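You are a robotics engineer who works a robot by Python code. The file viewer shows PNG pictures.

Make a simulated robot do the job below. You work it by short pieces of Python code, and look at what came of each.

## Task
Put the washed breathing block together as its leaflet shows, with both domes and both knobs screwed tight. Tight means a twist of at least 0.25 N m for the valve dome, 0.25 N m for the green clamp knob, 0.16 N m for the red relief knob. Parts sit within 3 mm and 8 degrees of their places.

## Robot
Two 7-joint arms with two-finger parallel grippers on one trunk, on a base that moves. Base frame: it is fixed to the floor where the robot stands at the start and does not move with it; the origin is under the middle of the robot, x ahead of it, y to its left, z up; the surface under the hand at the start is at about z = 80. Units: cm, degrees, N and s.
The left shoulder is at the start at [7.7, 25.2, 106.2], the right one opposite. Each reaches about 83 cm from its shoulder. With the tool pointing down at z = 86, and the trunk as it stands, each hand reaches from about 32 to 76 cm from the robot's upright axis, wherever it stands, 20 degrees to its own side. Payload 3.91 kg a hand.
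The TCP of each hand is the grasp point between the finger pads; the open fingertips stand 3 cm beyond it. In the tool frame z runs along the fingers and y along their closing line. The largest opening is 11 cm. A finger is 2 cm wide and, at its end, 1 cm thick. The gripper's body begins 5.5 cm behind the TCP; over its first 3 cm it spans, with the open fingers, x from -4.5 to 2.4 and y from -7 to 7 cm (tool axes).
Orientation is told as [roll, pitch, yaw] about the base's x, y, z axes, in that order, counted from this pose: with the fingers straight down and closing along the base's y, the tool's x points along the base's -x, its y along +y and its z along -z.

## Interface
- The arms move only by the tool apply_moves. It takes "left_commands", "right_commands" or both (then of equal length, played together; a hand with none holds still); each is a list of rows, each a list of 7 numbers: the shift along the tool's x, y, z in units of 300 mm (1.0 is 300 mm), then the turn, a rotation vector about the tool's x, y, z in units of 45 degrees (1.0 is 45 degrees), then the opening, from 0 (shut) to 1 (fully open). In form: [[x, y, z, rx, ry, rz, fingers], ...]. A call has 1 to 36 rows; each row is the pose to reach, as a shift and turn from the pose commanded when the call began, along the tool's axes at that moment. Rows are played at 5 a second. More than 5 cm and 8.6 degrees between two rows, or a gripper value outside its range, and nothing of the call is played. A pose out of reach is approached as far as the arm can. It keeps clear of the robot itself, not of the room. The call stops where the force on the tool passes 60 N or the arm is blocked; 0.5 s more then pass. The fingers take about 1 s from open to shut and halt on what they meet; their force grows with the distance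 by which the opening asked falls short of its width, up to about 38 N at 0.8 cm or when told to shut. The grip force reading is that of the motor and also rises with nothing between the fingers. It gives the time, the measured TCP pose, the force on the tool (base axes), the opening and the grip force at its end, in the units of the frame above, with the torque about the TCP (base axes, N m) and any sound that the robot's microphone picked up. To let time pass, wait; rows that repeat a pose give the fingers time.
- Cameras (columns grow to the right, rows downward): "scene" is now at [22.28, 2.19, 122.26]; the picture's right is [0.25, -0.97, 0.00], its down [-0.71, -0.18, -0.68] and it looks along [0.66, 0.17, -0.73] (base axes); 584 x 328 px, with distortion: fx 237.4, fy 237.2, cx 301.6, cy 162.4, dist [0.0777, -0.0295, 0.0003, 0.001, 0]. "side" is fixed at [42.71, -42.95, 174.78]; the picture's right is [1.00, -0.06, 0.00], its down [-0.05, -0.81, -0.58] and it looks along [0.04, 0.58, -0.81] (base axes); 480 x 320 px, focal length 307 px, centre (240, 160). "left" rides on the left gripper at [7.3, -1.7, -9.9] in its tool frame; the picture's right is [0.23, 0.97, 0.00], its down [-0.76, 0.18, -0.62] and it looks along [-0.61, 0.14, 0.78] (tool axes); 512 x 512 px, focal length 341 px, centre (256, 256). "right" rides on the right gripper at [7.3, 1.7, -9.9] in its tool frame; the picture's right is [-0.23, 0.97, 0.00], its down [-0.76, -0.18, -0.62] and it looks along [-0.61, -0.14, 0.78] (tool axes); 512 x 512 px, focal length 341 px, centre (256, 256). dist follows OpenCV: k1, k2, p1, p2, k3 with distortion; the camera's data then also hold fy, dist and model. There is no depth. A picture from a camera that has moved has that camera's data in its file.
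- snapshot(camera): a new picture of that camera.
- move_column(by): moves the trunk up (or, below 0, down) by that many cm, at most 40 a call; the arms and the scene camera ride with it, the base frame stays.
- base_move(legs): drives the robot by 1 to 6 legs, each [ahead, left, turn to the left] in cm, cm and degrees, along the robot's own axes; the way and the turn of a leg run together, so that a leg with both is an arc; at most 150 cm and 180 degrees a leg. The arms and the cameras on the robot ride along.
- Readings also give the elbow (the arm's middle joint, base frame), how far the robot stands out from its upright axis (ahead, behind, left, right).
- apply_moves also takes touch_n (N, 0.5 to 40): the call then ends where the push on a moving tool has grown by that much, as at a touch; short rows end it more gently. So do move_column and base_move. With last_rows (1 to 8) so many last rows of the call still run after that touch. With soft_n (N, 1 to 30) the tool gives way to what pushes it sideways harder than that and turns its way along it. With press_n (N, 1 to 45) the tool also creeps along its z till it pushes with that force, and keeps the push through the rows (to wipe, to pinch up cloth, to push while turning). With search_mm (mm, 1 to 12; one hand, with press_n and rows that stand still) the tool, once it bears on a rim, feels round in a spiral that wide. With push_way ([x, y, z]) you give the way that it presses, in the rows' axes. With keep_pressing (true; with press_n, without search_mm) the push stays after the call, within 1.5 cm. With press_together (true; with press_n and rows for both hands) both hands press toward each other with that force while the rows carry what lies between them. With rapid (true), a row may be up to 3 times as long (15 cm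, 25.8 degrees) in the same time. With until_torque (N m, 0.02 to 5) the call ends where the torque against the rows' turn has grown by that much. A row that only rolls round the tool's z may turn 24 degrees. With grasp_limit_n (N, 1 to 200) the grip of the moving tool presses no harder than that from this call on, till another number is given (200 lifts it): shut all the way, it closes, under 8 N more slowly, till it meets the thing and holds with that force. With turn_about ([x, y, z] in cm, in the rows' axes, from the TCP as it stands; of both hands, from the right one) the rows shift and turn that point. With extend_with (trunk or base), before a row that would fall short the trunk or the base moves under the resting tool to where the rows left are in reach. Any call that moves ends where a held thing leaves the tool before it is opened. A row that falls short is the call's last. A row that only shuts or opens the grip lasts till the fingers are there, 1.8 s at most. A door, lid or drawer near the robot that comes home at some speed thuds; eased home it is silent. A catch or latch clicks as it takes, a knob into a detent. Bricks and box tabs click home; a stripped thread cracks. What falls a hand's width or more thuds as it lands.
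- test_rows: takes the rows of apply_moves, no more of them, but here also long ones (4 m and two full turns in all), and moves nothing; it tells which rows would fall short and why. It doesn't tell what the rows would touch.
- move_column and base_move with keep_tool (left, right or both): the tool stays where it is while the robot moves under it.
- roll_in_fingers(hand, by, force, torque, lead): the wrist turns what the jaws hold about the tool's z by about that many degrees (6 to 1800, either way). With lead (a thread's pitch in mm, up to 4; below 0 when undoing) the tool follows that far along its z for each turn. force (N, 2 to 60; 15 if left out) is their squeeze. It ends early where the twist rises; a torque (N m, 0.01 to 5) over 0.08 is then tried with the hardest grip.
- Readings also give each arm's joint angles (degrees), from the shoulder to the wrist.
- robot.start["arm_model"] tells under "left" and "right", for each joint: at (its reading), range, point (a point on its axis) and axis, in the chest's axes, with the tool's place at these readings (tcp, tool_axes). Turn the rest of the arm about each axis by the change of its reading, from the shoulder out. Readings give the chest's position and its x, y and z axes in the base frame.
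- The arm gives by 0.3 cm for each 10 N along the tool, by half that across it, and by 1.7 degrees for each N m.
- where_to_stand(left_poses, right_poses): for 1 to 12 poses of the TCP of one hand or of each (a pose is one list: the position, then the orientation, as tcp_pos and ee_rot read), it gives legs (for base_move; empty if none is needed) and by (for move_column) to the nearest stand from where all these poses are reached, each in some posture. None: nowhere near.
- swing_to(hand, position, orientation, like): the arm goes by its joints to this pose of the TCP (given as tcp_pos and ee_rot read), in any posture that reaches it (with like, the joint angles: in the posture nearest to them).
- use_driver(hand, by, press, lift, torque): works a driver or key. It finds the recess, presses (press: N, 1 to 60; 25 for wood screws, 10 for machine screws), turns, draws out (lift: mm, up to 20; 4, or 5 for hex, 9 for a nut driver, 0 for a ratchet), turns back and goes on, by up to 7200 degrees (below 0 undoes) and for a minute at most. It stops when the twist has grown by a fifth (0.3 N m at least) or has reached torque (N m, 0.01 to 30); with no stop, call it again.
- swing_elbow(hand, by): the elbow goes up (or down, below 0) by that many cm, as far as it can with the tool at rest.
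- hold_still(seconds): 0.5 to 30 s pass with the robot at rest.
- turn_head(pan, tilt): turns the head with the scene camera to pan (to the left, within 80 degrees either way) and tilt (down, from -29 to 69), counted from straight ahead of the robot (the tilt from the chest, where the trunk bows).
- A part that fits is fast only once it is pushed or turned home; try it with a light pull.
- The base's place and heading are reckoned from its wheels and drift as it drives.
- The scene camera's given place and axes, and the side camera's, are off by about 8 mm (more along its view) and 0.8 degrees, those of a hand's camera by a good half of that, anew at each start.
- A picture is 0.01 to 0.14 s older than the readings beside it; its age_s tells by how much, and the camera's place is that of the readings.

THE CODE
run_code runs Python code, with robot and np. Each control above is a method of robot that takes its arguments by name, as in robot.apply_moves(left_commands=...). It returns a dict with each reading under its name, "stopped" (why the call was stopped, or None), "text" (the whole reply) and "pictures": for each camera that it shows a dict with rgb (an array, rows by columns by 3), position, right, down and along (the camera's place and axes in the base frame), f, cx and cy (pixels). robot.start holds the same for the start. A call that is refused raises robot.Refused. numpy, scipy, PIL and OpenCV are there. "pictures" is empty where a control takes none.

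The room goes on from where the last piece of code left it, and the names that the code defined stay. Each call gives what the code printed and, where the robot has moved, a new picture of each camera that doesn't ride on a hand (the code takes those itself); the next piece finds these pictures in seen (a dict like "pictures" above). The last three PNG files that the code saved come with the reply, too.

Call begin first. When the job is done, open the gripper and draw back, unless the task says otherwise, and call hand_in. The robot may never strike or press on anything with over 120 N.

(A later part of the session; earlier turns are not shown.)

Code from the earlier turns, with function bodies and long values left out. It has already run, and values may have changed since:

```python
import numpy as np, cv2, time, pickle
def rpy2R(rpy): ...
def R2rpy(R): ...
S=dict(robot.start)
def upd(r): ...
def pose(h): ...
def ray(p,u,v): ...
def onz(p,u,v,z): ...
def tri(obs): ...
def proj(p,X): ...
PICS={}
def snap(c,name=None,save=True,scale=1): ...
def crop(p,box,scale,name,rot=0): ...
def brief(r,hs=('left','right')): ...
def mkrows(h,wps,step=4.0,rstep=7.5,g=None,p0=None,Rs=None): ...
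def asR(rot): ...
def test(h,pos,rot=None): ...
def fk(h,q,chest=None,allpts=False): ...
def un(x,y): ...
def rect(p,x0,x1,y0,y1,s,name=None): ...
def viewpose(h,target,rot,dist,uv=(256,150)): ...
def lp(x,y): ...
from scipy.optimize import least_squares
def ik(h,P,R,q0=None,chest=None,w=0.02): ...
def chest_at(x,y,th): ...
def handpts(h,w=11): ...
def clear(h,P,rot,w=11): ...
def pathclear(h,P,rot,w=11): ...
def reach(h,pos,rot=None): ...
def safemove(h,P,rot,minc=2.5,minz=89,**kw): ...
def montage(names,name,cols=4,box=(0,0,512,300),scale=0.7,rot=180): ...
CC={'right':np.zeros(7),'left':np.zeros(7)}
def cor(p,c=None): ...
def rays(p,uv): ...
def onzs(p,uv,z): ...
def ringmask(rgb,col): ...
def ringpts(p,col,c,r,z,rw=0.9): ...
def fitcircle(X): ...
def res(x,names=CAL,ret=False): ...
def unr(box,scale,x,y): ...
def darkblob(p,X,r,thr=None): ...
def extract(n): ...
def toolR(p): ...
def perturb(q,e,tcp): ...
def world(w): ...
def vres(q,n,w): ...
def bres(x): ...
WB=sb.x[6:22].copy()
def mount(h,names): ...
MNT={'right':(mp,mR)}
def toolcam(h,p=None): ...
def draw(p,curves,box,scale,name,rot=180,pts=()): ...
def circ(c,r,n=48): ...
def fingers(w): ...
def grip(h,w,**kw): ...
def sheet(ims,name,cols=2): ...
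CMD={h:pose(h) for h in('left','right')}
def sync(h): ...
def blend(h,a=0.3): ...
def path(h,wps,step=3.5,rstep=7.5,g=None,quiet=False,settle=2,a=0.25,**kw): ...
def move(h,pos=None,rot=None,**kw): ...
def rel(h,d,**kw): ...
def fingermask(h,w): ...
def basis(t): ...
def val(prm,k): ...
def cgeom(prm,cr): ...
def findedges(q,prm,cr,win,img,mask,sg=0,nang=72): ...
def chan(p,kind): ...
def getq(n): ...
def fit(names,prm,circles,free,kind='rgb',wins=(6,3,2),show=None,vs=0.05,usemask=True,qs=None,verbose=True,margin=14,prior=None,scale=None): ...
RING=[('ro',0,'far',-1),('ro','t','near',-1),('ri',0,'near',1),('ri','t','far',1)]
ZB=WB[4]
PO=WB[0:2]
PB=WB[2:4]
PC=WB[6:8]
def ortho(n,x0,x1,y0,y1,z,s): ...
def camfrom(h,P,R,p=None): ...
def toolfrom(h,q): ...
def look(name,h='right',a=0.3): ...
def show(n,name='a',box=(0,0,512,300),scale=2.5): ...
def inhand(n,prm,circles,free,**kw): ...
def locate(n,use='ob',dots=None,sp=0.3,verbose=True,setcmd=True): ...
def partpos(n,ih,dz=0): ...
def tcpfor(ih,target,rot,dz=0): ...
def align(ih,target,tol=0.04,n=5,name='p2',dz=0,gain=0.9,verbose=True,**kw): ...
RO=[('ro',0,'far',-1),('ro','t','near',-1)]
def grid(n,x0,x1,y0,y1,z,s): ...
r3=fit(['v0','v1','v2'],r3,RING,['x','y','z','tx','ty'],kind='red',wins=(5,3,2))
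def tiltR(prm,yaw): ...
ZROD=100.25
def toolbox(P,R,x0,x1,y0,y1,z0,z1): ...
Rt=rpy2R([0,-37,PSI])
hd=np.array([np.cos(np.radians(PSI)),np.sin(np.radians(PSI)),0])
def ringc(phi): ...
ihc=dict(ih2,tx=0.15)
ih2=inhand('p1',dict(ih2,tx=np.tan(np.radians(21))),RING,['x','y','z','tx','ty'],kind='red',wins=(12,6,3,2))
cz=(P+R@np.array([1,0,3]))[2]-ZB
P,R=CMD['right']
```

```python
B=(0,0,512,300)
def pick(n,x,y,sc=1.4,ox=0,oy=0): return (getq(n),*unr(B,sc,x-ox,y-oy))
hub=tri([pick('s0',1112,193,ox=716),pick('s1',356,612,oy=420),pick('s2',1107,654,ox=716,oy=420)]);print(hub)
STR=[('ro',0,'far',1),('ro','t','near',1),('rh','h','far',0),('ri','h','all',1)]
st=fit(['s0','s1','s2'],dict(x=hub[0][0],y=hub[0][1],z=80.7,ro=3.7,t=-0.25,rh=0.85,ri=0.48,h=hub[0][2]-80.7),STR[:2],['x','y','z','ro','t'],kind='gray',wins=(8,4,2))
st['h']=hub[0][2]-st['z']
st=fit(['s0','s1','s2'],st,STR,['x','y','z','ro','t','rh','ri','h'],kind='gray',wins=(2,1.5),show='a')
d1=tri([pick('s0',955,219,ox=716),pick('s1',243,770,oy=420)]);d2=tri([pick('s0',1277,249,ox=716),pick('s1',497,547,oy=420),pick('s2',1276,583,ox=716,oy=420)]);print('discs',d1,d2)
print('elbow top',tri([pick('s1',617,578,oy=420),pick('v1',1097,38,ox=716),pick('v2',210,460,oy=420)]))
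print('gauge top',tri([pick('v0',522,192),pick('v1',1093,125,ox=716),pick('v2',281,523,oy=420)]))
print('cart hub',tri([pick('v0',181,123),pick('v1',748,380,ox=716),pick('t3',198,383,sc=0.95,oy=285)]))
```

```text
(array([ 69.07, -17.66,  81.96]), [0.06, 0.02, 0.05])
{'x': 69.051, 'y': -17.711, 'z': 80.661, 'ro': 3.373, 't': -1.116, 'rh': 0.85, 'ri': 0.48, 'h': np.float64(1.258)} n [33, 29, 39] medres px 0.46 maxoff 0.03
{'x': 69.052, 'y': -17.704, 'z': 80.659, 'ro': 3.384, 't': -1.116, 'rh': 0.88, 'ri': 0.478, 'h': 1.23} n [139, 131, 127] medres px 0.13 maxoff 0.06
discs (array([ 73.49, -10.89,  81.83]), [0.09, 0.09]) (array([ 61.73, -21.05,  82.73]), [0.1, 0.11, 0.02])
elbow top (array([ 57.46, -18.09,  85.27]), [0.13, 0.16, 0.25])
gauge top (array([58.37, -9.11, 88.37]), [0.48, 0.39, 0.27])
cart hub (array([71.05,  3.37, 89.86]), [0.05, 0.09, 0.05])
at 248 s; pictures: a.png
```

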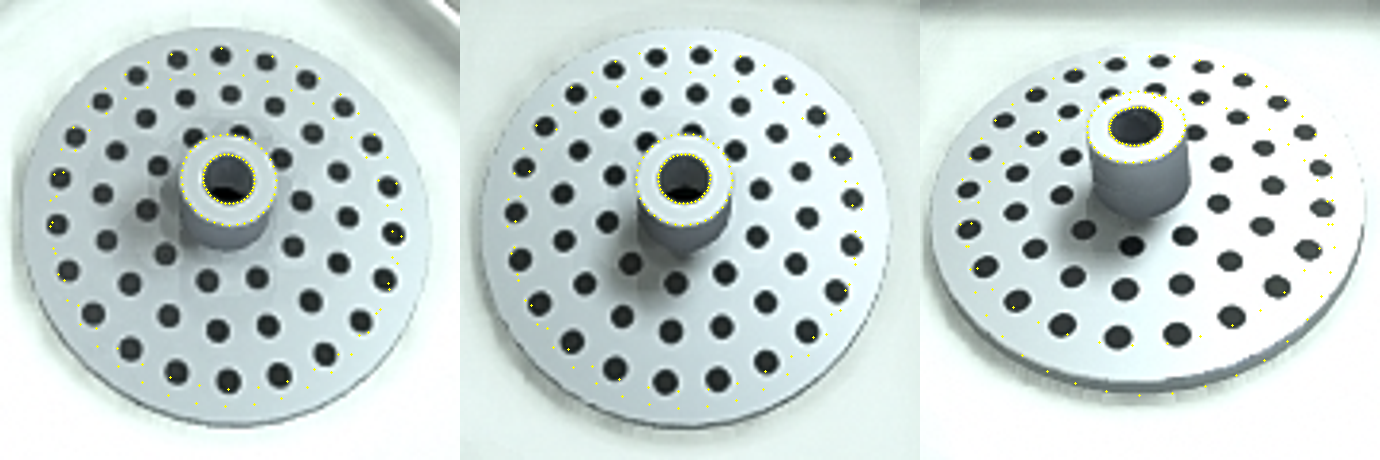

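```python
from scipy import ndimage as ndi
def strdots(q,prm,thr=110):
    g=q['rgb'].astype(float).mean(2);e1,e2,n=basis((prm.get('tx',0),prm.get('ty',0)));c=np.array([prm['x'],prm['y'],prm['z']])
    bg=ndi.grey_closing(g,size=(15,15));d=(bg-g)/np.maximum(bg,1)
    lab,k=ndi.label(d>0.4);out=[]
    for i,sl in enumerate(ndi.find_objects(lab)):
        m=lab==i+1;a=m.sum()
        if a<6 or a>160: continue
        m2=ndi.binary_dilation(m);w=np.clip(d,0,0.65)*m2;v,u=ndi.center_of_mass(w)
        r_=rays(q,[u,v])[0];X=q['position']+r_*((c-q['position'])@n)/(r_@n);rr=np.linalg.norm(X-c)
        px=np.linalg.norm(X-q['position'])/341;area=a*px*px/abs(r_@n)*np.linalg.norm(r_)*( r_@q['along']/np.linalg.norm(r_))**3
        if 1.1<rr<3.6 and 0.06<area<0.2: out.append((u,v,rr,np.degrees(np.arctan2((X-c)@e2,(X-c)@e1)),area))
    return np.array(out)
st.update(z=80.62,h=1.27,ro=3.85,t=-0.25)
D=strdots(getq('s1'),st);o=np.argsort(D[:,2]);print(np.round(D[o,2],2))
for lo,hi in((1.1,1.9),(1.9,2.8),(2.8,3.6)):
    m=(D[:,2]>lo)&(D[:,2]<hi);print(np.round(np.sort(D[m,3]),1))
Rs=rpy2R([0,-39,-78]);A=np.array([0.75,0,3.0])
def tcp_at(pt,R,toolpt): return np.array(pt,float)-R@np.array(toolpt,float)
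Pg=tcp_at([st['x'],st['y'],80.62+0.12+0.25*np.sin(np.radians(39))],Rs,A);print(Pg)
move('right',Pg+[0,0,5],Rs,g=3.4/11,quiet=True)
move('right',Pg+[0,0,2],Rs,step=1,touch_n=4)
look('s3');show('s3')
```

```text
[1.48 1.48 1.49 1.5  1.51 1.51 1.51 1.51 1.51 1.55 2.34 2.35 2.35 2.35
 2.35 2.36 2.36 2.36 2.37 2.37 2.37 2.38 2.38 2.38 2.39 2.39 3.21 3.21
 3.21 3.21 3.22 3.22 3.22 3.23 3.23 3.23 3.23 3.24 3.24 3.24 3.25 3.25
 3.25 3.25 3.25 3.25 3.25 3.25]
[-166.5 -130.4  -94.1  -57.3  -21.5   14.7   50.6   85.7  121.5  157.2]
[-161.9 -139.4 -116.8  -94.1  -71.4  -48.7  -26.1   -3.5   19.    41.2
   63.7   86.   108.3  130.7  153.   175.5]
[-176.2 -159.7 -143.4 -126.9 -110.6  -94.1  -77.5  -61.2  -44.6  -28.3
  -11.8    4.4   20.9   37.    53.4   69.6   85.9  102.3  118.5  134.9
  151.2  167.6]
[ 68.78 -16.43  83.7 ]
t=251.5 stopped=None
 right: pos=[68.87, -16.39, 85.66] rot=[0.0, -38.8, -78.0] F=[-0.6, -0.8, -0.4] T=[0.01, 0.02, 0.0] w=4.23 gf=0.0 q=[86.5, 94.3, -92.0, 90.1, -127.0, 74.9, -60.8]
 left_mean force: [0.12, 0.07, 0.13]
 right_mean force: [0.39, -0.29, 0.1]
 right joints allow a turn about the tool's z of: [230.0, -110.0]
at 252 s; pictures: scene, side, a.png
```

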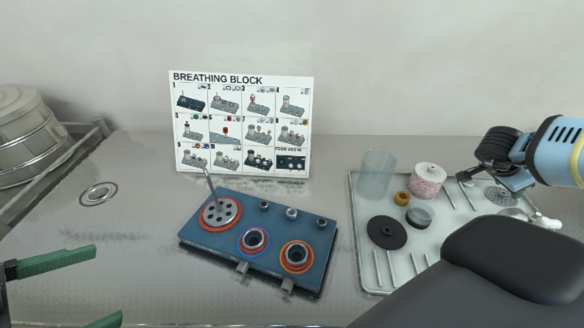

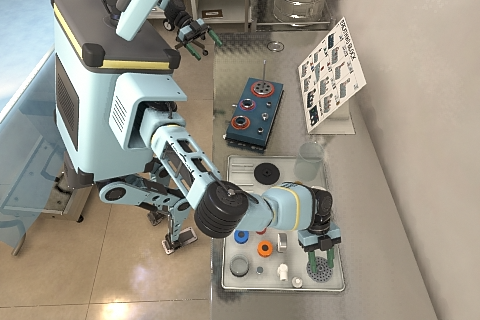

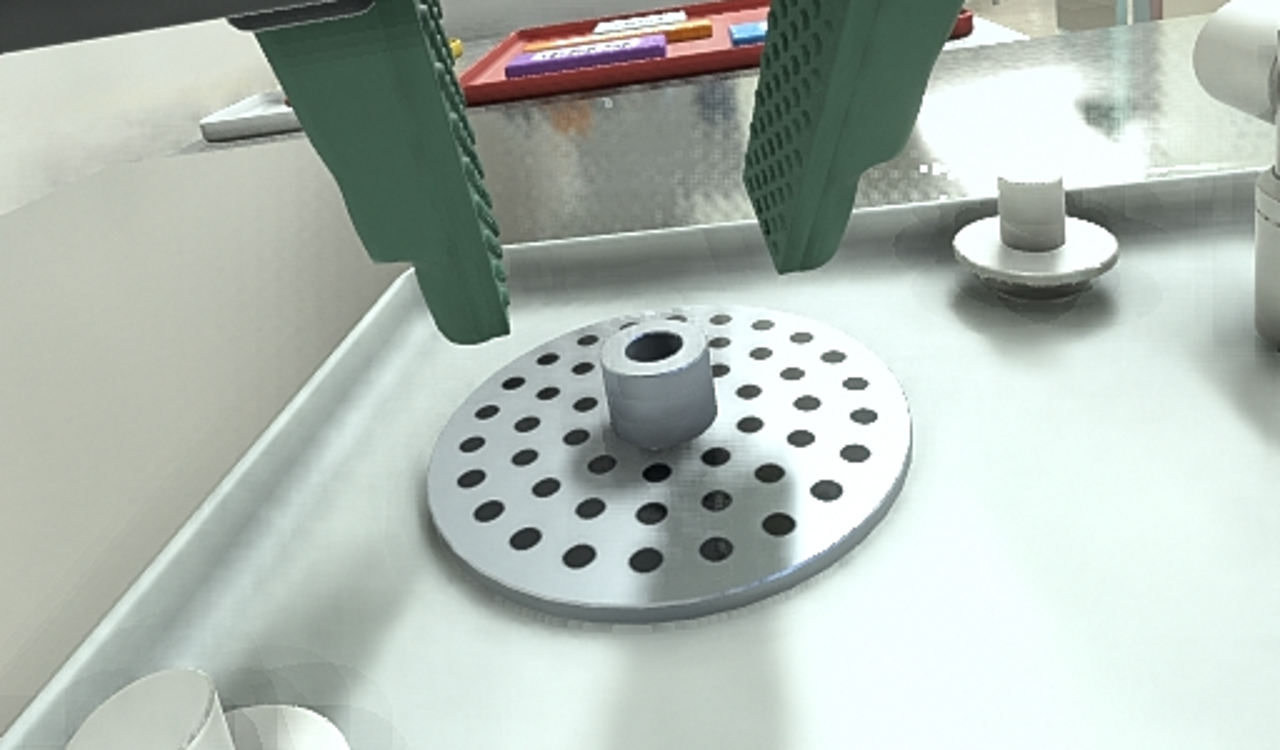

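```python
DOT=np.array([(r_,360/n*i) for r_,n in((1.5,10),(2.365,16),(3.235,22)) for i in range(n)])
def dots3(prm):
    e1,e2,n=basis((prm.get('tx',0),prm.get('ty',0)));a=np.radians(DOT[:,1]+prm['ph'])
    return np.array([prm['x'],prm['y'],prm['z']])+DOT[:,:1]*(np.outer(np.cos(a),e1)+np.outer(np.sin(a),e2))
def blobs(rgb):
    g=rgb.astype(float).mean(2);bg=ndi.grey_closing(g,size=(15,15));d=(bg-g)/np.maximum(bg,1);lab,k=ndi.label(d>0.4);out=[]
    for i,sl in enumerate(ndi.find_objects(lab)):
        m=lab==i+1;a=m.sum()
        if 10<a<170: v,u=ndi.center_of_mass(np.clip(d,0,0.6)*ndi.binary_dilation(m));out.append((u,v))
    return np.array(out)
def strfit(q,prm,free=('x','y','z','ph'),gate=(7,4,2,1.2),name=None):
    U=blobs(q['rgb']);prm=dict(prm)
    for g in gate:
        uv=proj(q,dots3(prm));D=np.linalg.norm(uv[:,None]-U[None],axis=2);j=D.argmin(1);ok=D.min(1)<g
        f=lambda x:(proj(q,dots3({**prm,**dict(zip(free,x))}))[ok]-U[j[ok]]).ravel()
        s=least_squares(f,[prm[k] for k in free],loss='soft_l1',f_scale=0.3);prm.update(zip(free,map(float,s.x)))
    print({k:round(prm[k],3) for k in free},'n',ok.sum(),'rms',round(s.fun.std(),2))
    if name: draw(q,[],(150,70,370,270),4,name,pts=dots3(prm))
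    return prm
st['ph']=-94.1
st=strfit(getq('s3'),st);strfit(getq('s3'),dict(st,tx=0,ty=0),('x','y','z','ph','tx','ty'))
Pg=tcp_at([st['x'],st['y'],st['z']+0.12+0.16],Rs,A)
grip('right',3.2)
move('right',Pg,Rs,step=0.25,touch_n=3,a=0)
look('s4',a=0);s4=strfit(getq('s4'),st);p=PICS['s4'];print('A rel',p['P']+p['R']@A-[s4['x'],s4['y'],s4['z']])
show('s4')
```

```text
{'x': 69.063, 'y': -17.777, 'z': 80.654, 'ph': -93.977} n 41 rms 0.1
{'x': 69.061, 'y': -17.768, 'z': 80.659, 'ph': -94.018, 'tx': 0.002, 'ty': -0.002} n 41 rms 0.07
t=254.4 stopped=None
 right: pos=[68.73, -16.41, 83.63] rot=[0.0, -39.0, -77.7] F=[0.5, -0.1, -0.2] T=[0.0, 0.0, 0.0] w=3.18 gf=0.1 q=[84.5, 92.6, -93.3, 88.4, -127.4, 72.2, -58.8]
 left_mean force: [0.08, -0.36, 0.2]
 right_mean force: [0.75, -0.17, -0.2]
 right joints allow a turn about the tool's z of: [230.0, -110.0]
{'x': 69.127, 'y': -17.763, 'z': 80.721, 'ph': -93.984} n 31 rms 0.2
A rel [-0.06 -0.01  0.21]
at 254 s; pictures: scene, side, a.png
```

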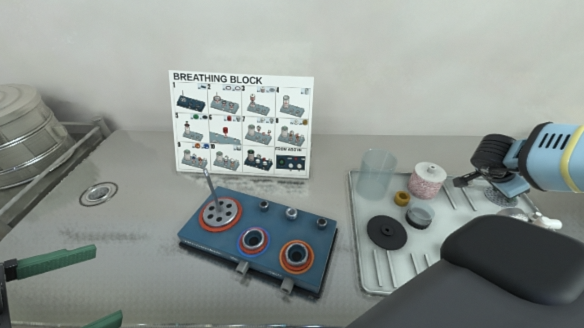

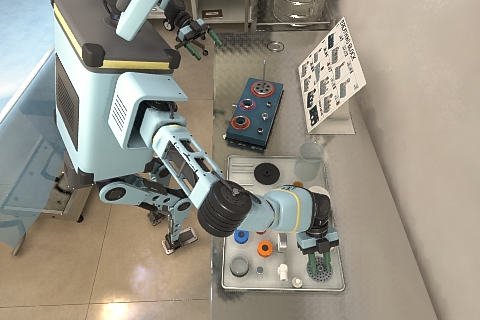

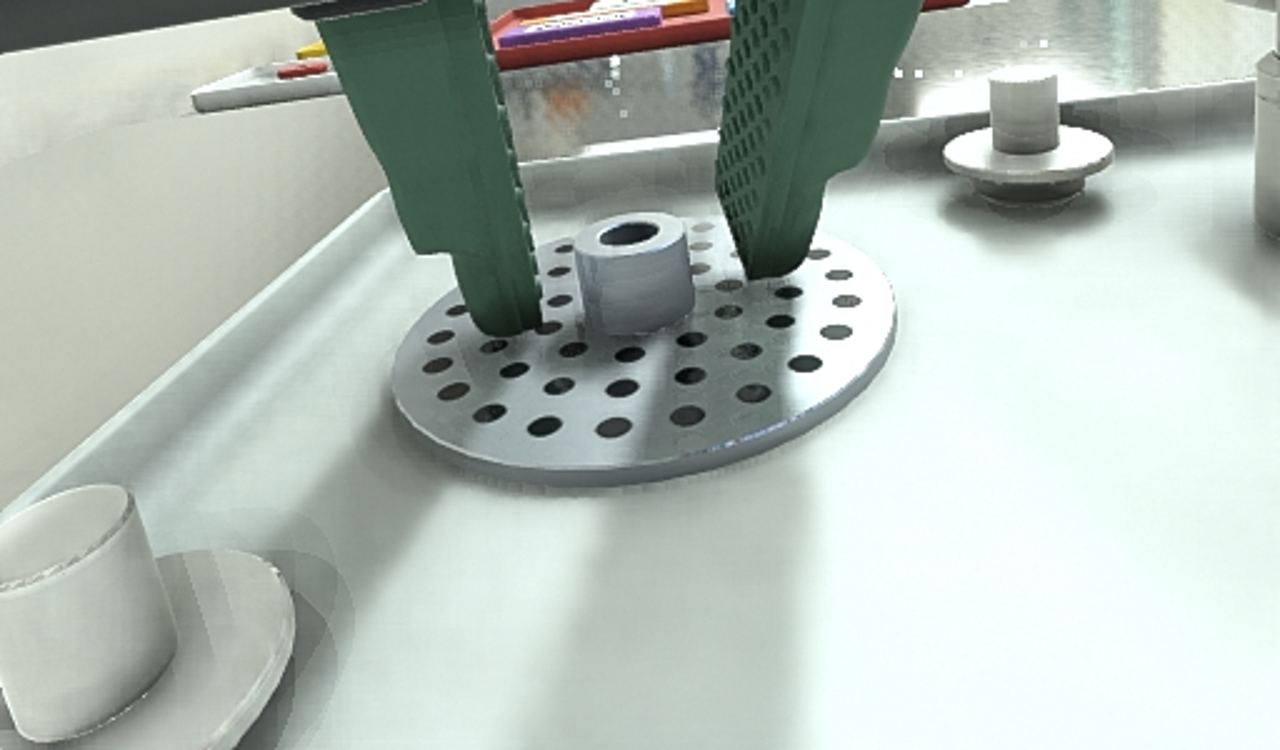

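```python
rel('right',[0.04,0,0.02],quiet=True,a=0)
r=grip('right',0,grasp_limit_n=22);brief(r,('right',))
rel('right',[0,0,2],step=0.5,quiet=True)
rel('right',[0,0,11],step=2,quiet=True)
look('h1');RH=rpy2R([0,-39,0]);a0=RH@A
def handcam(n,RH): return camfrom(PICS[n]['cam'],np.zeros(3),RH,PICS[n])
ih=strfit(handcam('h1',RH),dict(x=a0[0],y=0,z=a0[2]-0.23,tx=0,ty=0,ph=-94+77.8),('x','y','z','ph','tx','ty'),name='a');print(a0)
```

```text
t=256.7 stopped=None
 right: pos=[68.67, -16.44, 83.74] rot=[0.0, -38.9, -77.7] F=[-0.7, -0.1, 0.2] T=[0.0, 0.0, -0.02] w=1.6 gf=22.7 q=[84.6, 92.7, -93.2, 88.5, -127.3, 72.4, -59.0]
 left_mean force: [0.0, -0.09, 0.05]
 right_mean force: [-0.16, -0.09, 0.31]
 right joints allow a turn about the tool's z of: [230.0, -110.0]
{'x': 1.314, 'y': -0.051, 'z': -3.128, 'ph': -22.907, 'tx': 0.0, 'ty': -0.0} n 32 rms 0.2
[ 1.31  0.   -2.8 ]
at 260 s; pictures: scene, side, a.png
```

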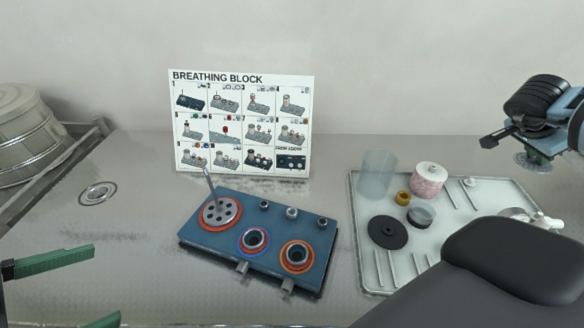

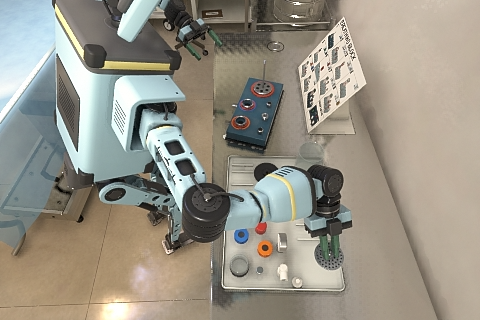

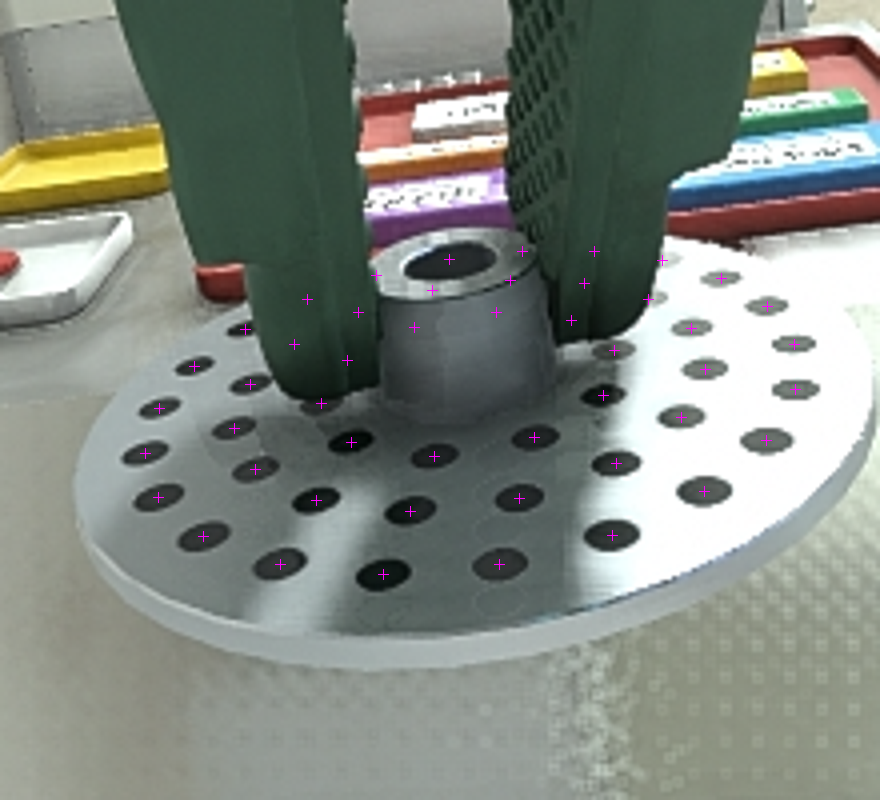

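```python
def hpos(n,ih,RH,dz=0):
    p=PICS[n];nn=basis((ih.get('tx',0),ih.get('ty',0)))[2]
    return p['P']+p['R']@RH.T@(np.array([ih['x'],ih['y'],ih['z']])+nn*dz)
def htcp(ih,RH,target,R,dz=0):
    nn=basis((ih.get('tx',0),ih.get('ty',0)))[2]
    return np.array(target,float)-asR(R)@RH.T@(np.array([ih['x'],ih['y'],ih['z']])+nn*dz)
Rt=rpy2R([0,-39,50])
path('right',[([68,-5,103],[0,-39,-50]),([66,18,105],[0,-39,-5]),([60,42,107],[0,-39,35]),(htcp(ih,RH,[*PC,104],Rt),Rt)],step=3)
move('right',htcp(ih,RH,[*PC,ZROD+0.3+0.7],Rt),Rt,step=0.7,touch_n=3)
look('p1');print(hpos('p1',ih,RH)-[*PC,ZROD])
p=PICS['p1'];draw(p['best'],[circ([*PC,z],0.39,24) for z in(ZROD,98,96,94,92,90)],(130,0,380,260),4,'a')
# left camera: mount and pose from block features
Ls=['L1','L2','L3','L4'];MNT['left']=mount('left',Ls)[:2]
def lookL(name):
    p=snap('left',name,save=False);p['best']=cor(p);p['P']=np.array(S['left_tcp_pos']);p['R']=pose('left')[1];return p
pl=lookL('L5');W=world(WB)
draw(pl['best'],[circ([*PB,ZB],3.43),circ([*PO,ZB],3.43),circ([*PC,ZROD],0.39,24)],(160,0,460,290),4,'b',pts=list(W.values()))
```

```text
t=265.9 stopped=None
 right: pos=[57.83, 57.44, 106.84] rot=[-0.1, -39.1, 50.0] F=[0.4, -0.5, 0.3] T=[-0.01, 0.03, 0.01] w=1.6 gf=22.2 q=[110.8, 28.8, -77.9, 106.9, -122.3, 80.1, -122.0]
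 left_mean force: [0.49, -0.16, -0.29]
 right_mean force: [0.23, 0.44, -0.21]
 right joints allow a turn about the tool's z of: [330.0, -60.0]
t=267.5 stopped=None
 right: pos=[57.78, 57.58, 104.31] rot=[-0.2, -38.9, 50.0] F=[0.6, 0.2, -0.4] T=[0.03, 0.02, -0.01] w=1.6 gf=22.1 q=[108.3, 29.1, -79.5, 107.4, -125.3, 78.2, -121.0]
 left_mean force: [-0.34, -0.27, -0.23]
 right_mean force: [-0.39, 0.11, -0.66]
 right joints allow a turn about the tool's z of: [330.0, -60.0]
[0.04 0.03 0.95]
at 268 s; pictures: scene, side, a.png, b.png
```

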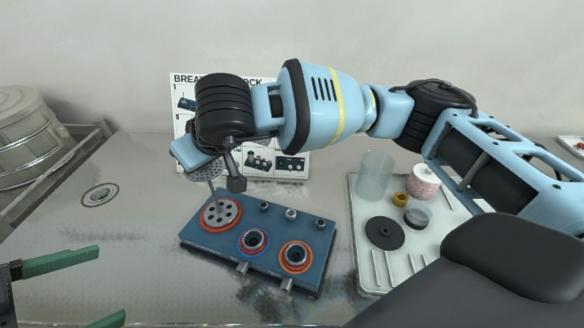

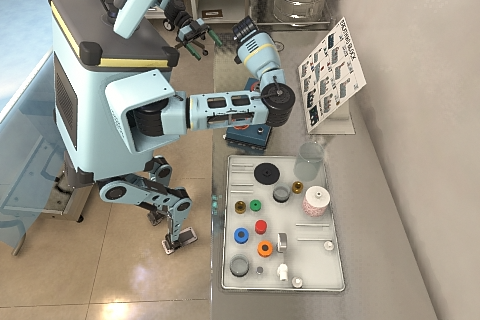

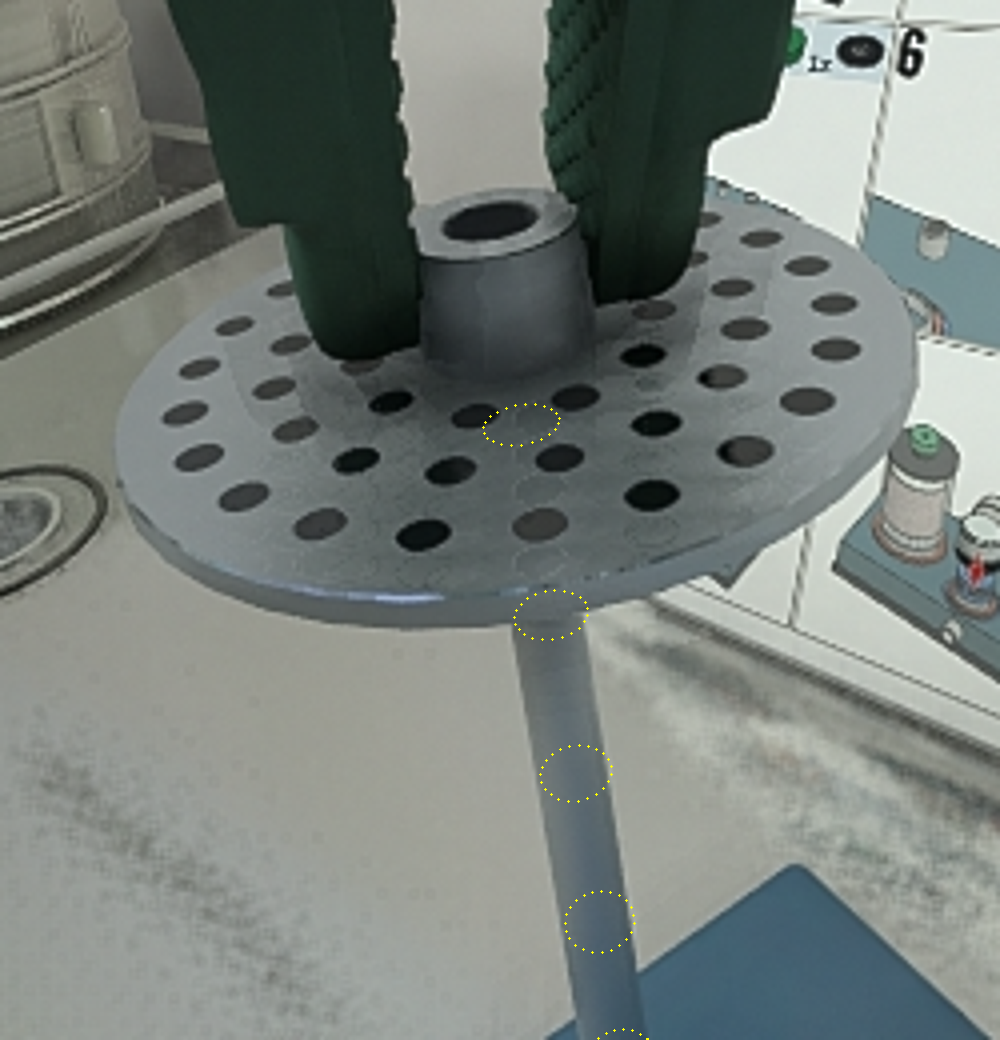

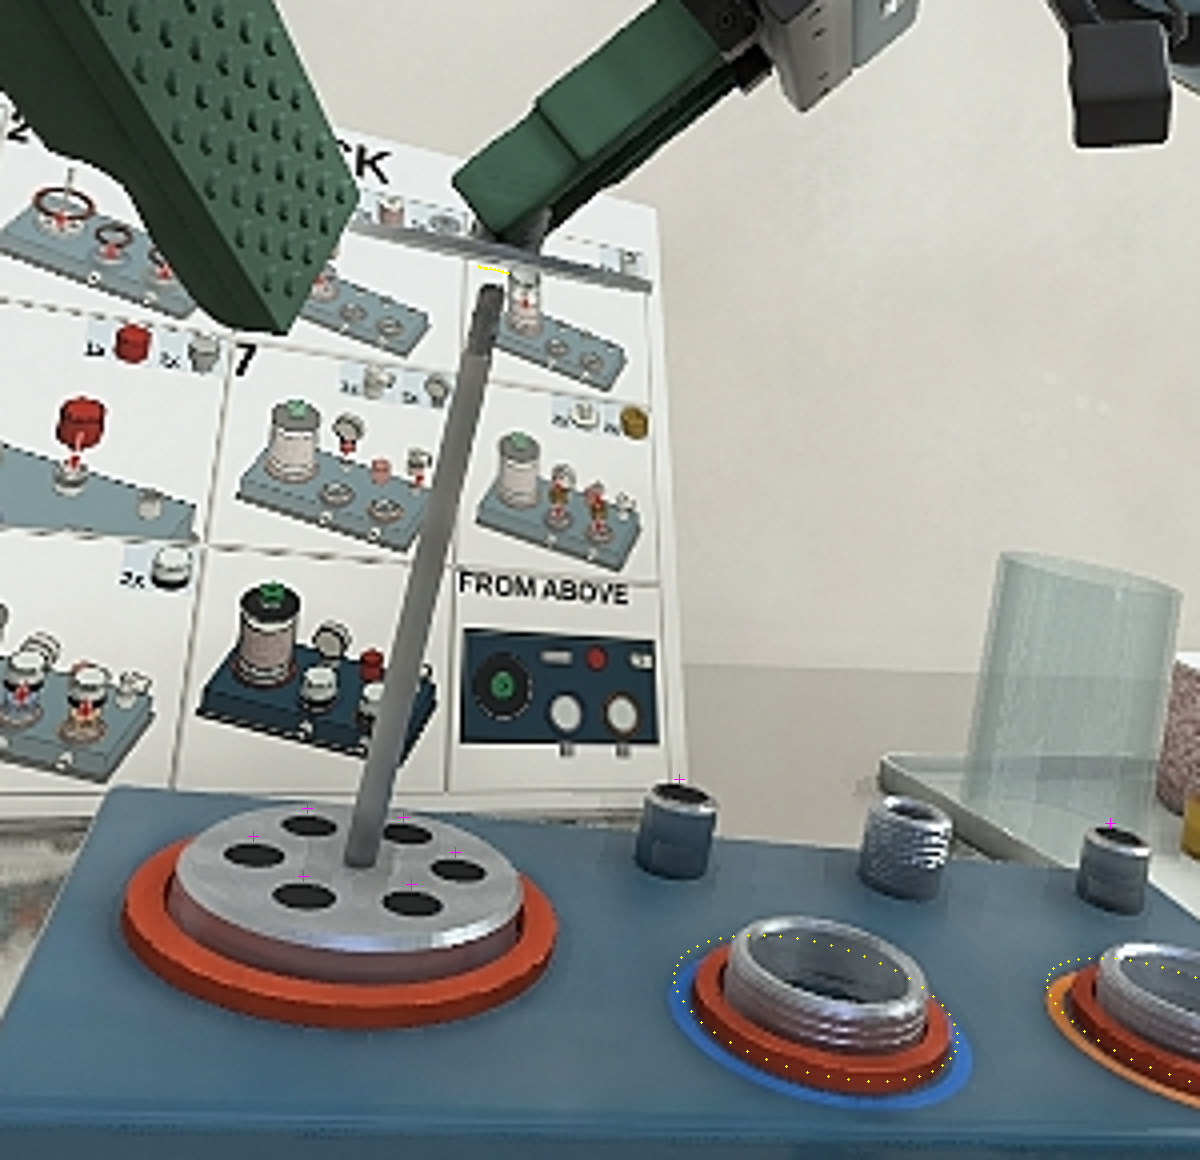

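```python
box=(160,0,460,290)
obs={'h0':(408,833),'h1':(459,870),'h2':(412,903),'h3':(304,896),'h4':(253,854),'h5':(309,825),'g':(682,794),'e':(1117,836)}
for k in W: print(k,np.round((np.array(box[2:])-proj(pl['best'],W[k])[0]-0.5)*4))
X=np.array([W[k] for k in obs]+[[*PC,ZROD]]);U=np.array([unr(box,4,*obs[k]) for k in obs]+[unr(box,4,492,287)])
def f(c): return np.r_[(proj(cor(pl,np.r_[c,0]),X)-U).ravel()/0.3,c[:3]/0.45,c[3:]/0.45]
s=least_squares(f,np.zeros(6));print(s.x,np.round(s.fun[:-6]*0.3,1));CC['left']=np.r_[s.x,0]
pl['best']=cor(pl);c=hpos('p1',ih,RH)
draw(pl['best'],[circ(c,3.85),circ(c-[0,0,0.28],3.85),circ([*PC,ZROD],0.39,24)],(280,190,390,260),11,'b')
```

```text
g [679. 779.]
e [1111.  823.]
h0 [308. 809.]
h1 [403. 817.]
h2 [456. 853.]
h3 [411. 884.]
h4 [304. 876.]
h5 [254. 836.]
[-8.47  1.   -0.9  -0.45 10.26  2.74] [ 20.4   4.3  11.8  10.7  -8.4  10.2 -21.3   1.7 -10.2  -5.9  10.9  -3.6
  -1.8  -1.8  -5.2  -6.4   6.  -10. ]
at 268 s; pictures: b.png
```

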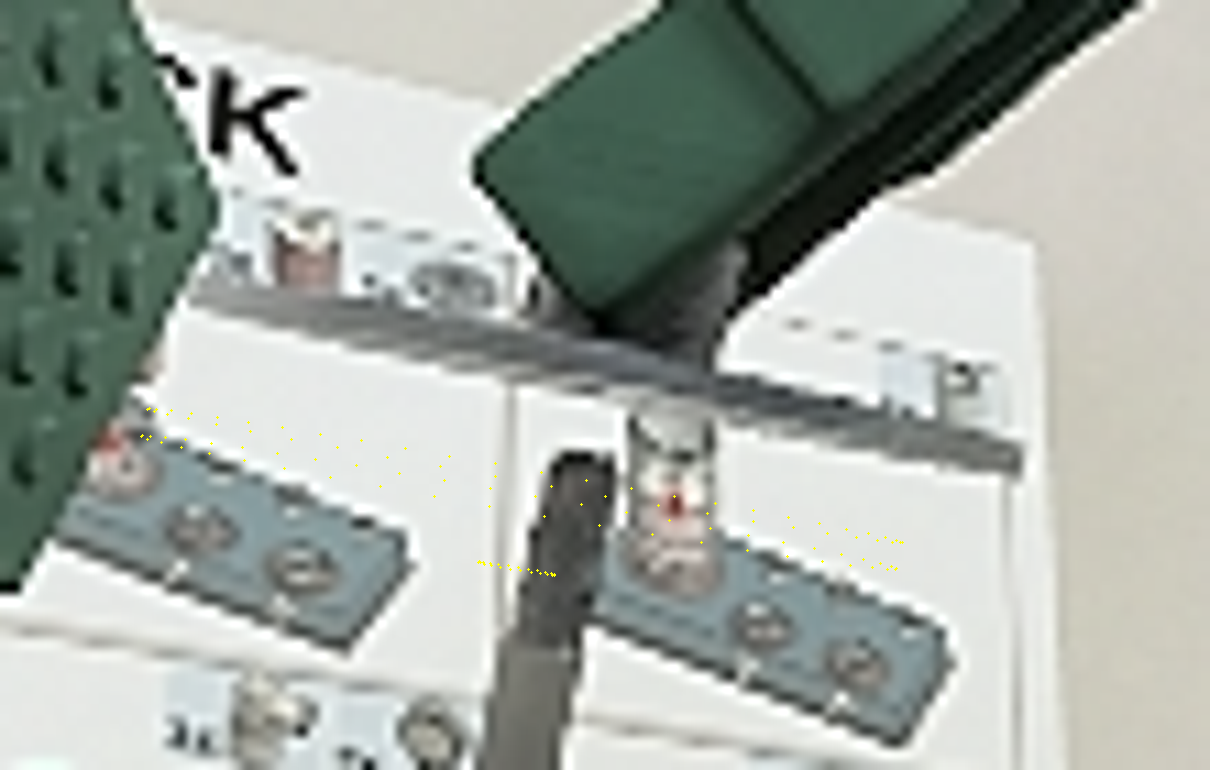

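```python
obs={'h1':(408,833),'h2':(459,870),'h3':(412,903),'h4':(304,896),'h5':(253,854),'h0':(309,825),'g':(682,794),'e':(1117,836)}
X=np.array([W[k] for k in obs]+[[*PC,ZROD]]);U=np.array([unr(box,4,*obs[k]) for k in obs]+[unr(box,4,492,287)])
s=least_squares(f,np.zeros(6));print(s.x,np.round(s.fun[:-6]*0.3,1));CC['left']=np.r_[s.x,0]
pl['best']=cor(pl);c=hpos('p1',ih,RH)
draw(pl['best'],[circ(c,3.85),circ(c-[0,0,0.28],3.85),circ([*PC,ZROD],0.39,24),circ(c+[0,0,0.5],0.88,24)],(280,190,390,260),11,'b')
```

```text
[-0.33  0.33  0.08 -0.05  0.46  0.33] [ 0.7 -0.2  0.4 -0.   0.   0.  -0.1  0.1 -0.5 -0.1 -0.2 -0.2 -0.2  0.1
  0.1  0.1 -0.2  0.2]
at 268 s; pictures: b.png
```

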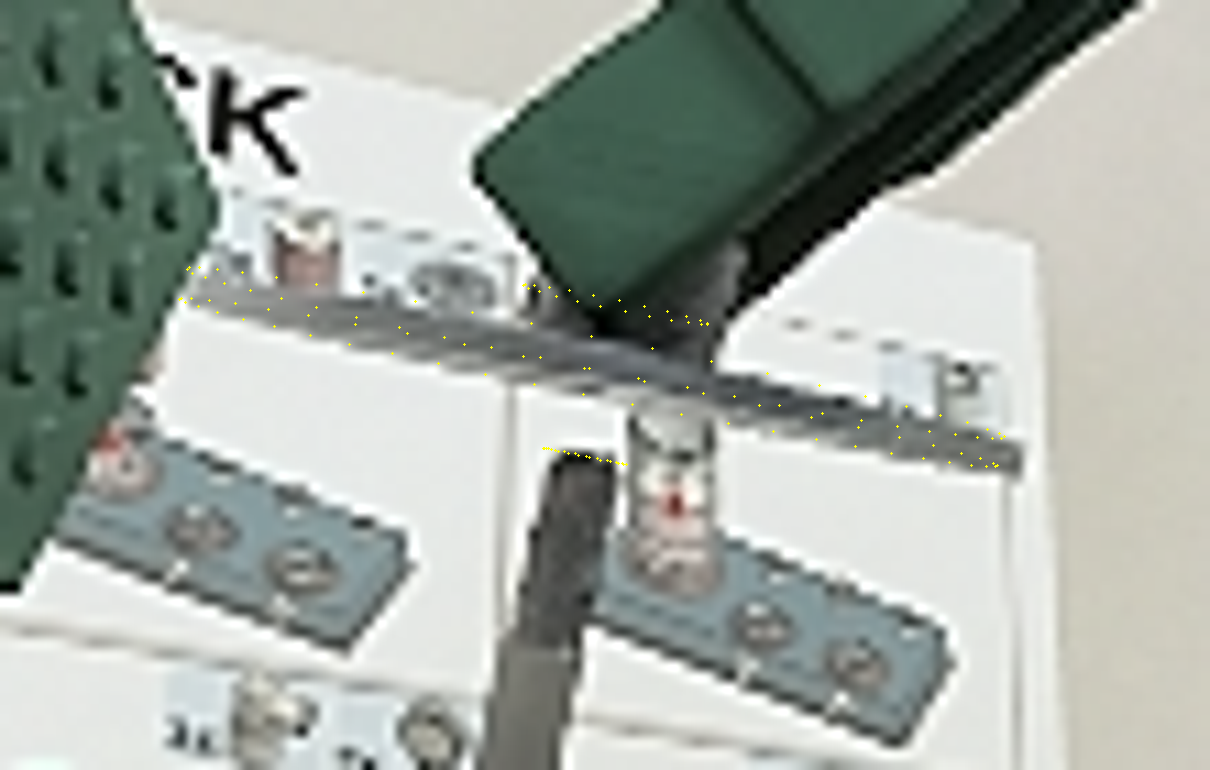

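```python
rel('right',hd*0.06,quiet=True,a=0)
r=rel('right',[0,0,-2.8],step=0.15,touch_n=3,a=0)
look('p1',a=0);show('p1','a',box=(130,0,380,280),scale=3)
ih2=strfit(handcam('p1',RH),ih,('x','y','z','ph','tx','ty'))
```

```text
t=272.6 stopped=None
 right: pos=[57.93, 57.61, 101.57] rot=[-0.2, -38.9, 50.0] F=[0.0, -0.1, -0.2] T=[0.01, 0.03, -0.02] w=1.6 gf=22.4 q=[105.8, 29.2, -81.2, 107.3, -128.4, 76.1, -120.2]
 left_mean force: [-0.27, -0.01, 0.17]
 right_mean force: [0.14, 0.44, -0.74]
 right joints allow a turn about the tool's z of: [330.0, -90.0]
{'x': 1.303, 'y': -0.05, 'z': -3.124, 'ph': -22.857, 'tx': -0.0, 'ty': -0.0} n 31 rms 0.17
at 273 s; pictures: scene, side, a.png
```

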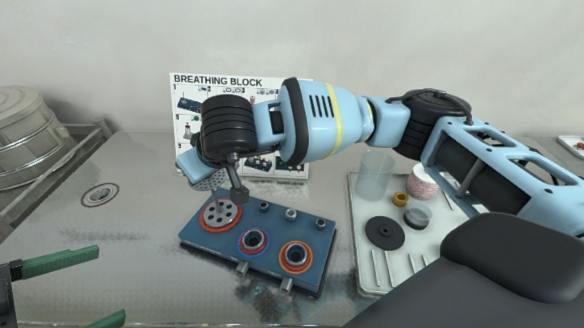

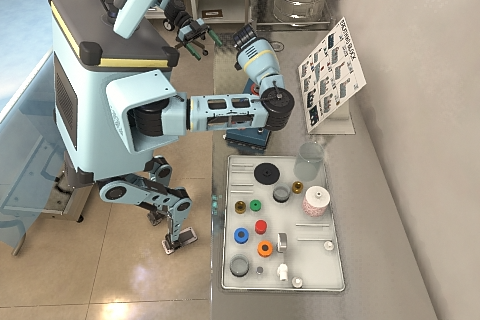

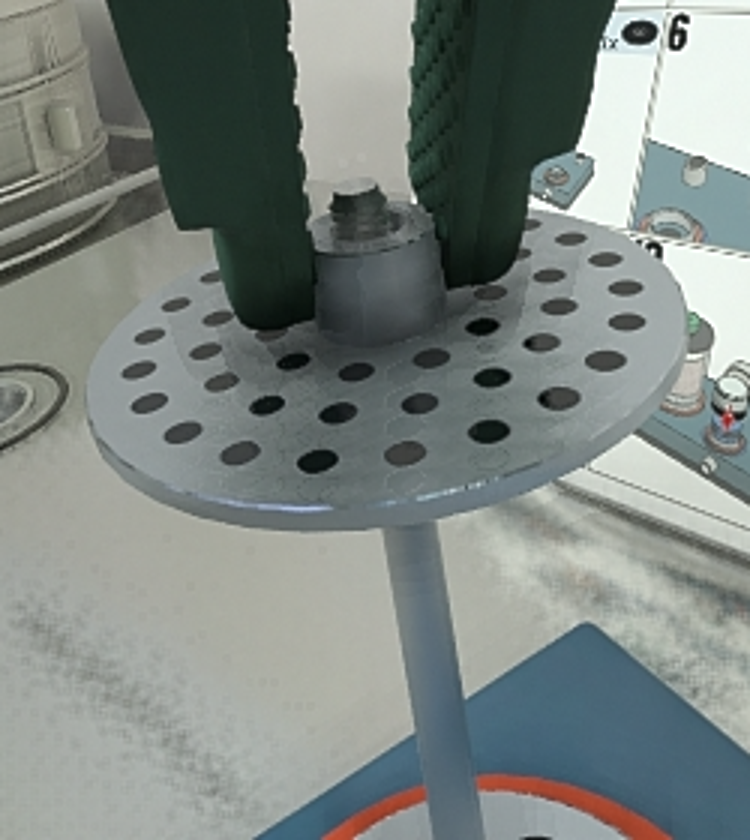

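```python
def slide(dz,step=0.4,touch=5,k=0.012):
    r=rel('right',[0,0,dz],step=step,touch_n=touch,a=0,settle=3)
    F=np.array(r.get('right_mean force',r['right_wrist_force']))
    if not r['stopped'] and np.hypot(*F[:2])>1.5: rel('right',[k*F[0],k*F[1],0],quiet=True,a=0)
    return r
r=slide(-4)
if not r['stopped']: r=slide(-3.5)
if not r['stopped']: r=slide(-3.5)
look('p1',a=0);locate('p1');ih2=strfit(handcam('p1',RH),ih,('x','y','z','ph','tx','ty'));print(hpos('p1',ih2,RH)-[*PC,WB[8]])
lookL('L5');show('L5','b',box=(100,0,460,290),scale=3)
```

```text
t=275.4 stopped=None
 right: pos=[57.89, 57.58, 97.41] rot=[-0.2, -38.9, 50.0] F=[0.0, -0.3, -0.4] T=[0.0, 0.01, 0.03] w=1.6 gf=22.0 q=[102.1, 29.3, -83.6, 106.7, -133.0, 73.0, -118.9]
 left_mean force: [0.25, -0.16, -0.35]
 right_mean force: [0.0, 0.27, -0.48]
 right joints allow a turn about the tool's z of: [330.0, -100.0]
t=278.0 stopped=None
 right: pos=[57.83, 57.61, 94.06] rot=[0.0, -39.0, 50.0] F=[0.0, 2.5, -0.1] T=[0.03, 0.03, 0.02] w=1.6 gf=21.9 q=[98.7, 29.3, -85.5, 105.8, -137.1, 70.1, -117.9]
 left_mean force: [0.12, -0.03, 0.17]
 right_mean force: [-0.14, 1.13, 0.08]
 right joints allow a turn about the tool's z of: [330.0, -100.0]
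t=280.6 stopped=None
 right: pos=[57.87, 57.62, 90.6] rot=[-0.1, -39.0, 49.9] F=[0.1, 0.4, 0.7] T=[0.04, 0.01, 0.01] w=1.6 gf=21.9 q=[95.7, 28.8, -87.4, 103.7, -140.9, 67.4, -117.0]
 left_mean force: [0.14, 0.44, -0.08]
 right_mean force: [-0.32, 0.59, -0.69]
 right joints allow a turn about the tool's z of: [320.0, -100.0]
locate p1 shift [0. 0. 0.] rot [0. 0. 0.] {} [] res None
{'x': 1.305, 'y': -0.05, 'z': -3.124, 'ph': -22.843, 'tx': -0.0, 'ty': -0.0} n 31 rms 0.17
[0.07 0.07 1.32]
at 281 s; pictures: scene, side, b.png
```

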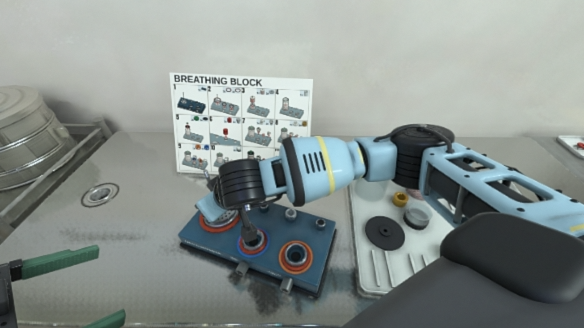

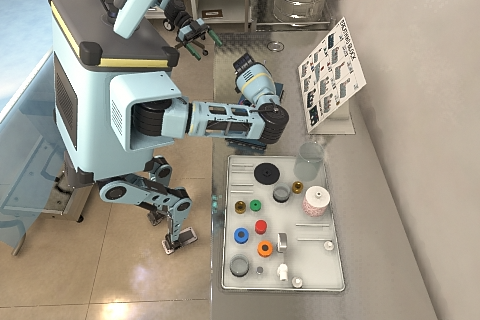

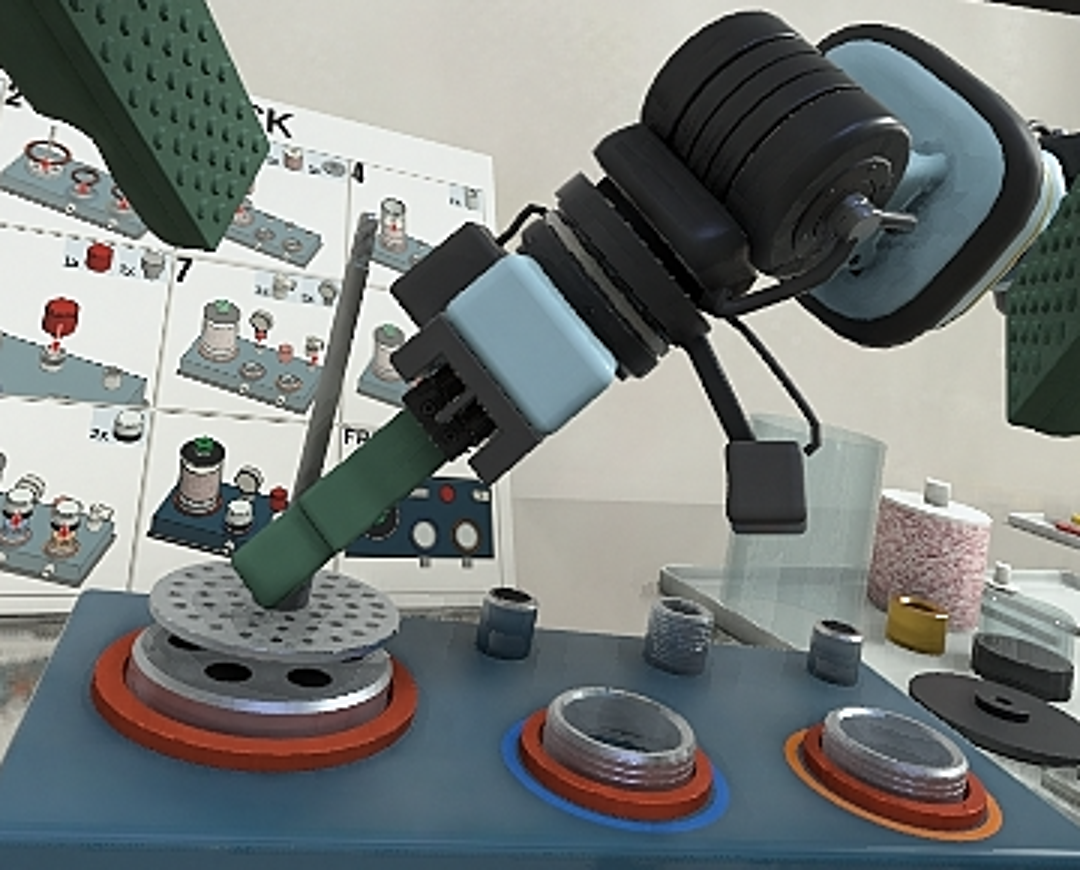

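```python
r=rel('right',[0,0,-1.25],step=0.1,touch_n=3,a=0)
look('p1',a=0);print(hpos('p1',ih,RH)-[*PC,WB[8]])
if r['stopped']:
    grip('right',3.4)
    P,R=CMD['right']
    rel('right',-R[:,2]*3+[0,0,0.5],step=0.8,quiet=True)
    rel('right',-R[:,2]*8+[0,0,3],step=2,quiet=True)
    look('k4');strfit(getq('k4'),dict(x=PC[0],y=PC[1],z=86.37,ph=-22.85+50),gate=(5,3,2))
    lookL('L5');show('L5','b',box=(100,0,460,290),scale=3)
    path('right',[([54,40,106],[0,-10,20]),([62,20,106],[0,0,0]),([69,5,103],[0,0,-20])],g=1,quiet=True);look('q0')
    move('right',[70,4,102],[0,0,-75],quiet=True);look('q1')
    move('right',[64,3,98],[0,-25,-15],quiet=True);look('q2')
    move('right',[64,17,101],[0,-20,0],quiet=True);look('q3')
    montage(['q0','q1','q2','q3'],'a',cols=2,scale=1.4)
```

```text
t=283.8 stopped=stopped in row 13 (right hand): the force on the tool changed by as much as was asked; the commanded pose now lies on the row's line, as far along as the tool got
 right: pos=[57.74, 57.54, 89.66] rot=[0.0, -39.0, 49.9] F=[0.1, -0.2, -0.1] T=[0.02, 0.01, 0.02] w=1.6 gf=22.9 q=[94.6, 28.6, -87.9, 103.0, -142.1, 66.4, -116.8]
 right joints allow a turn about the tool's z of: [320.0, -110.0]
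 stopped in row 13 (right hand): the force on the tool changed by as much as was asked; the commanded pose now lies on the row's line, as far along as the tool got
[0.03 0.05 0.44]
{'x': 58.627, 'y': 58.557, 'z': 86.331, 'ph': 27.011} n 44 rms 0.09
at 298 s; pictures: scene, side, b.png, a.png
```

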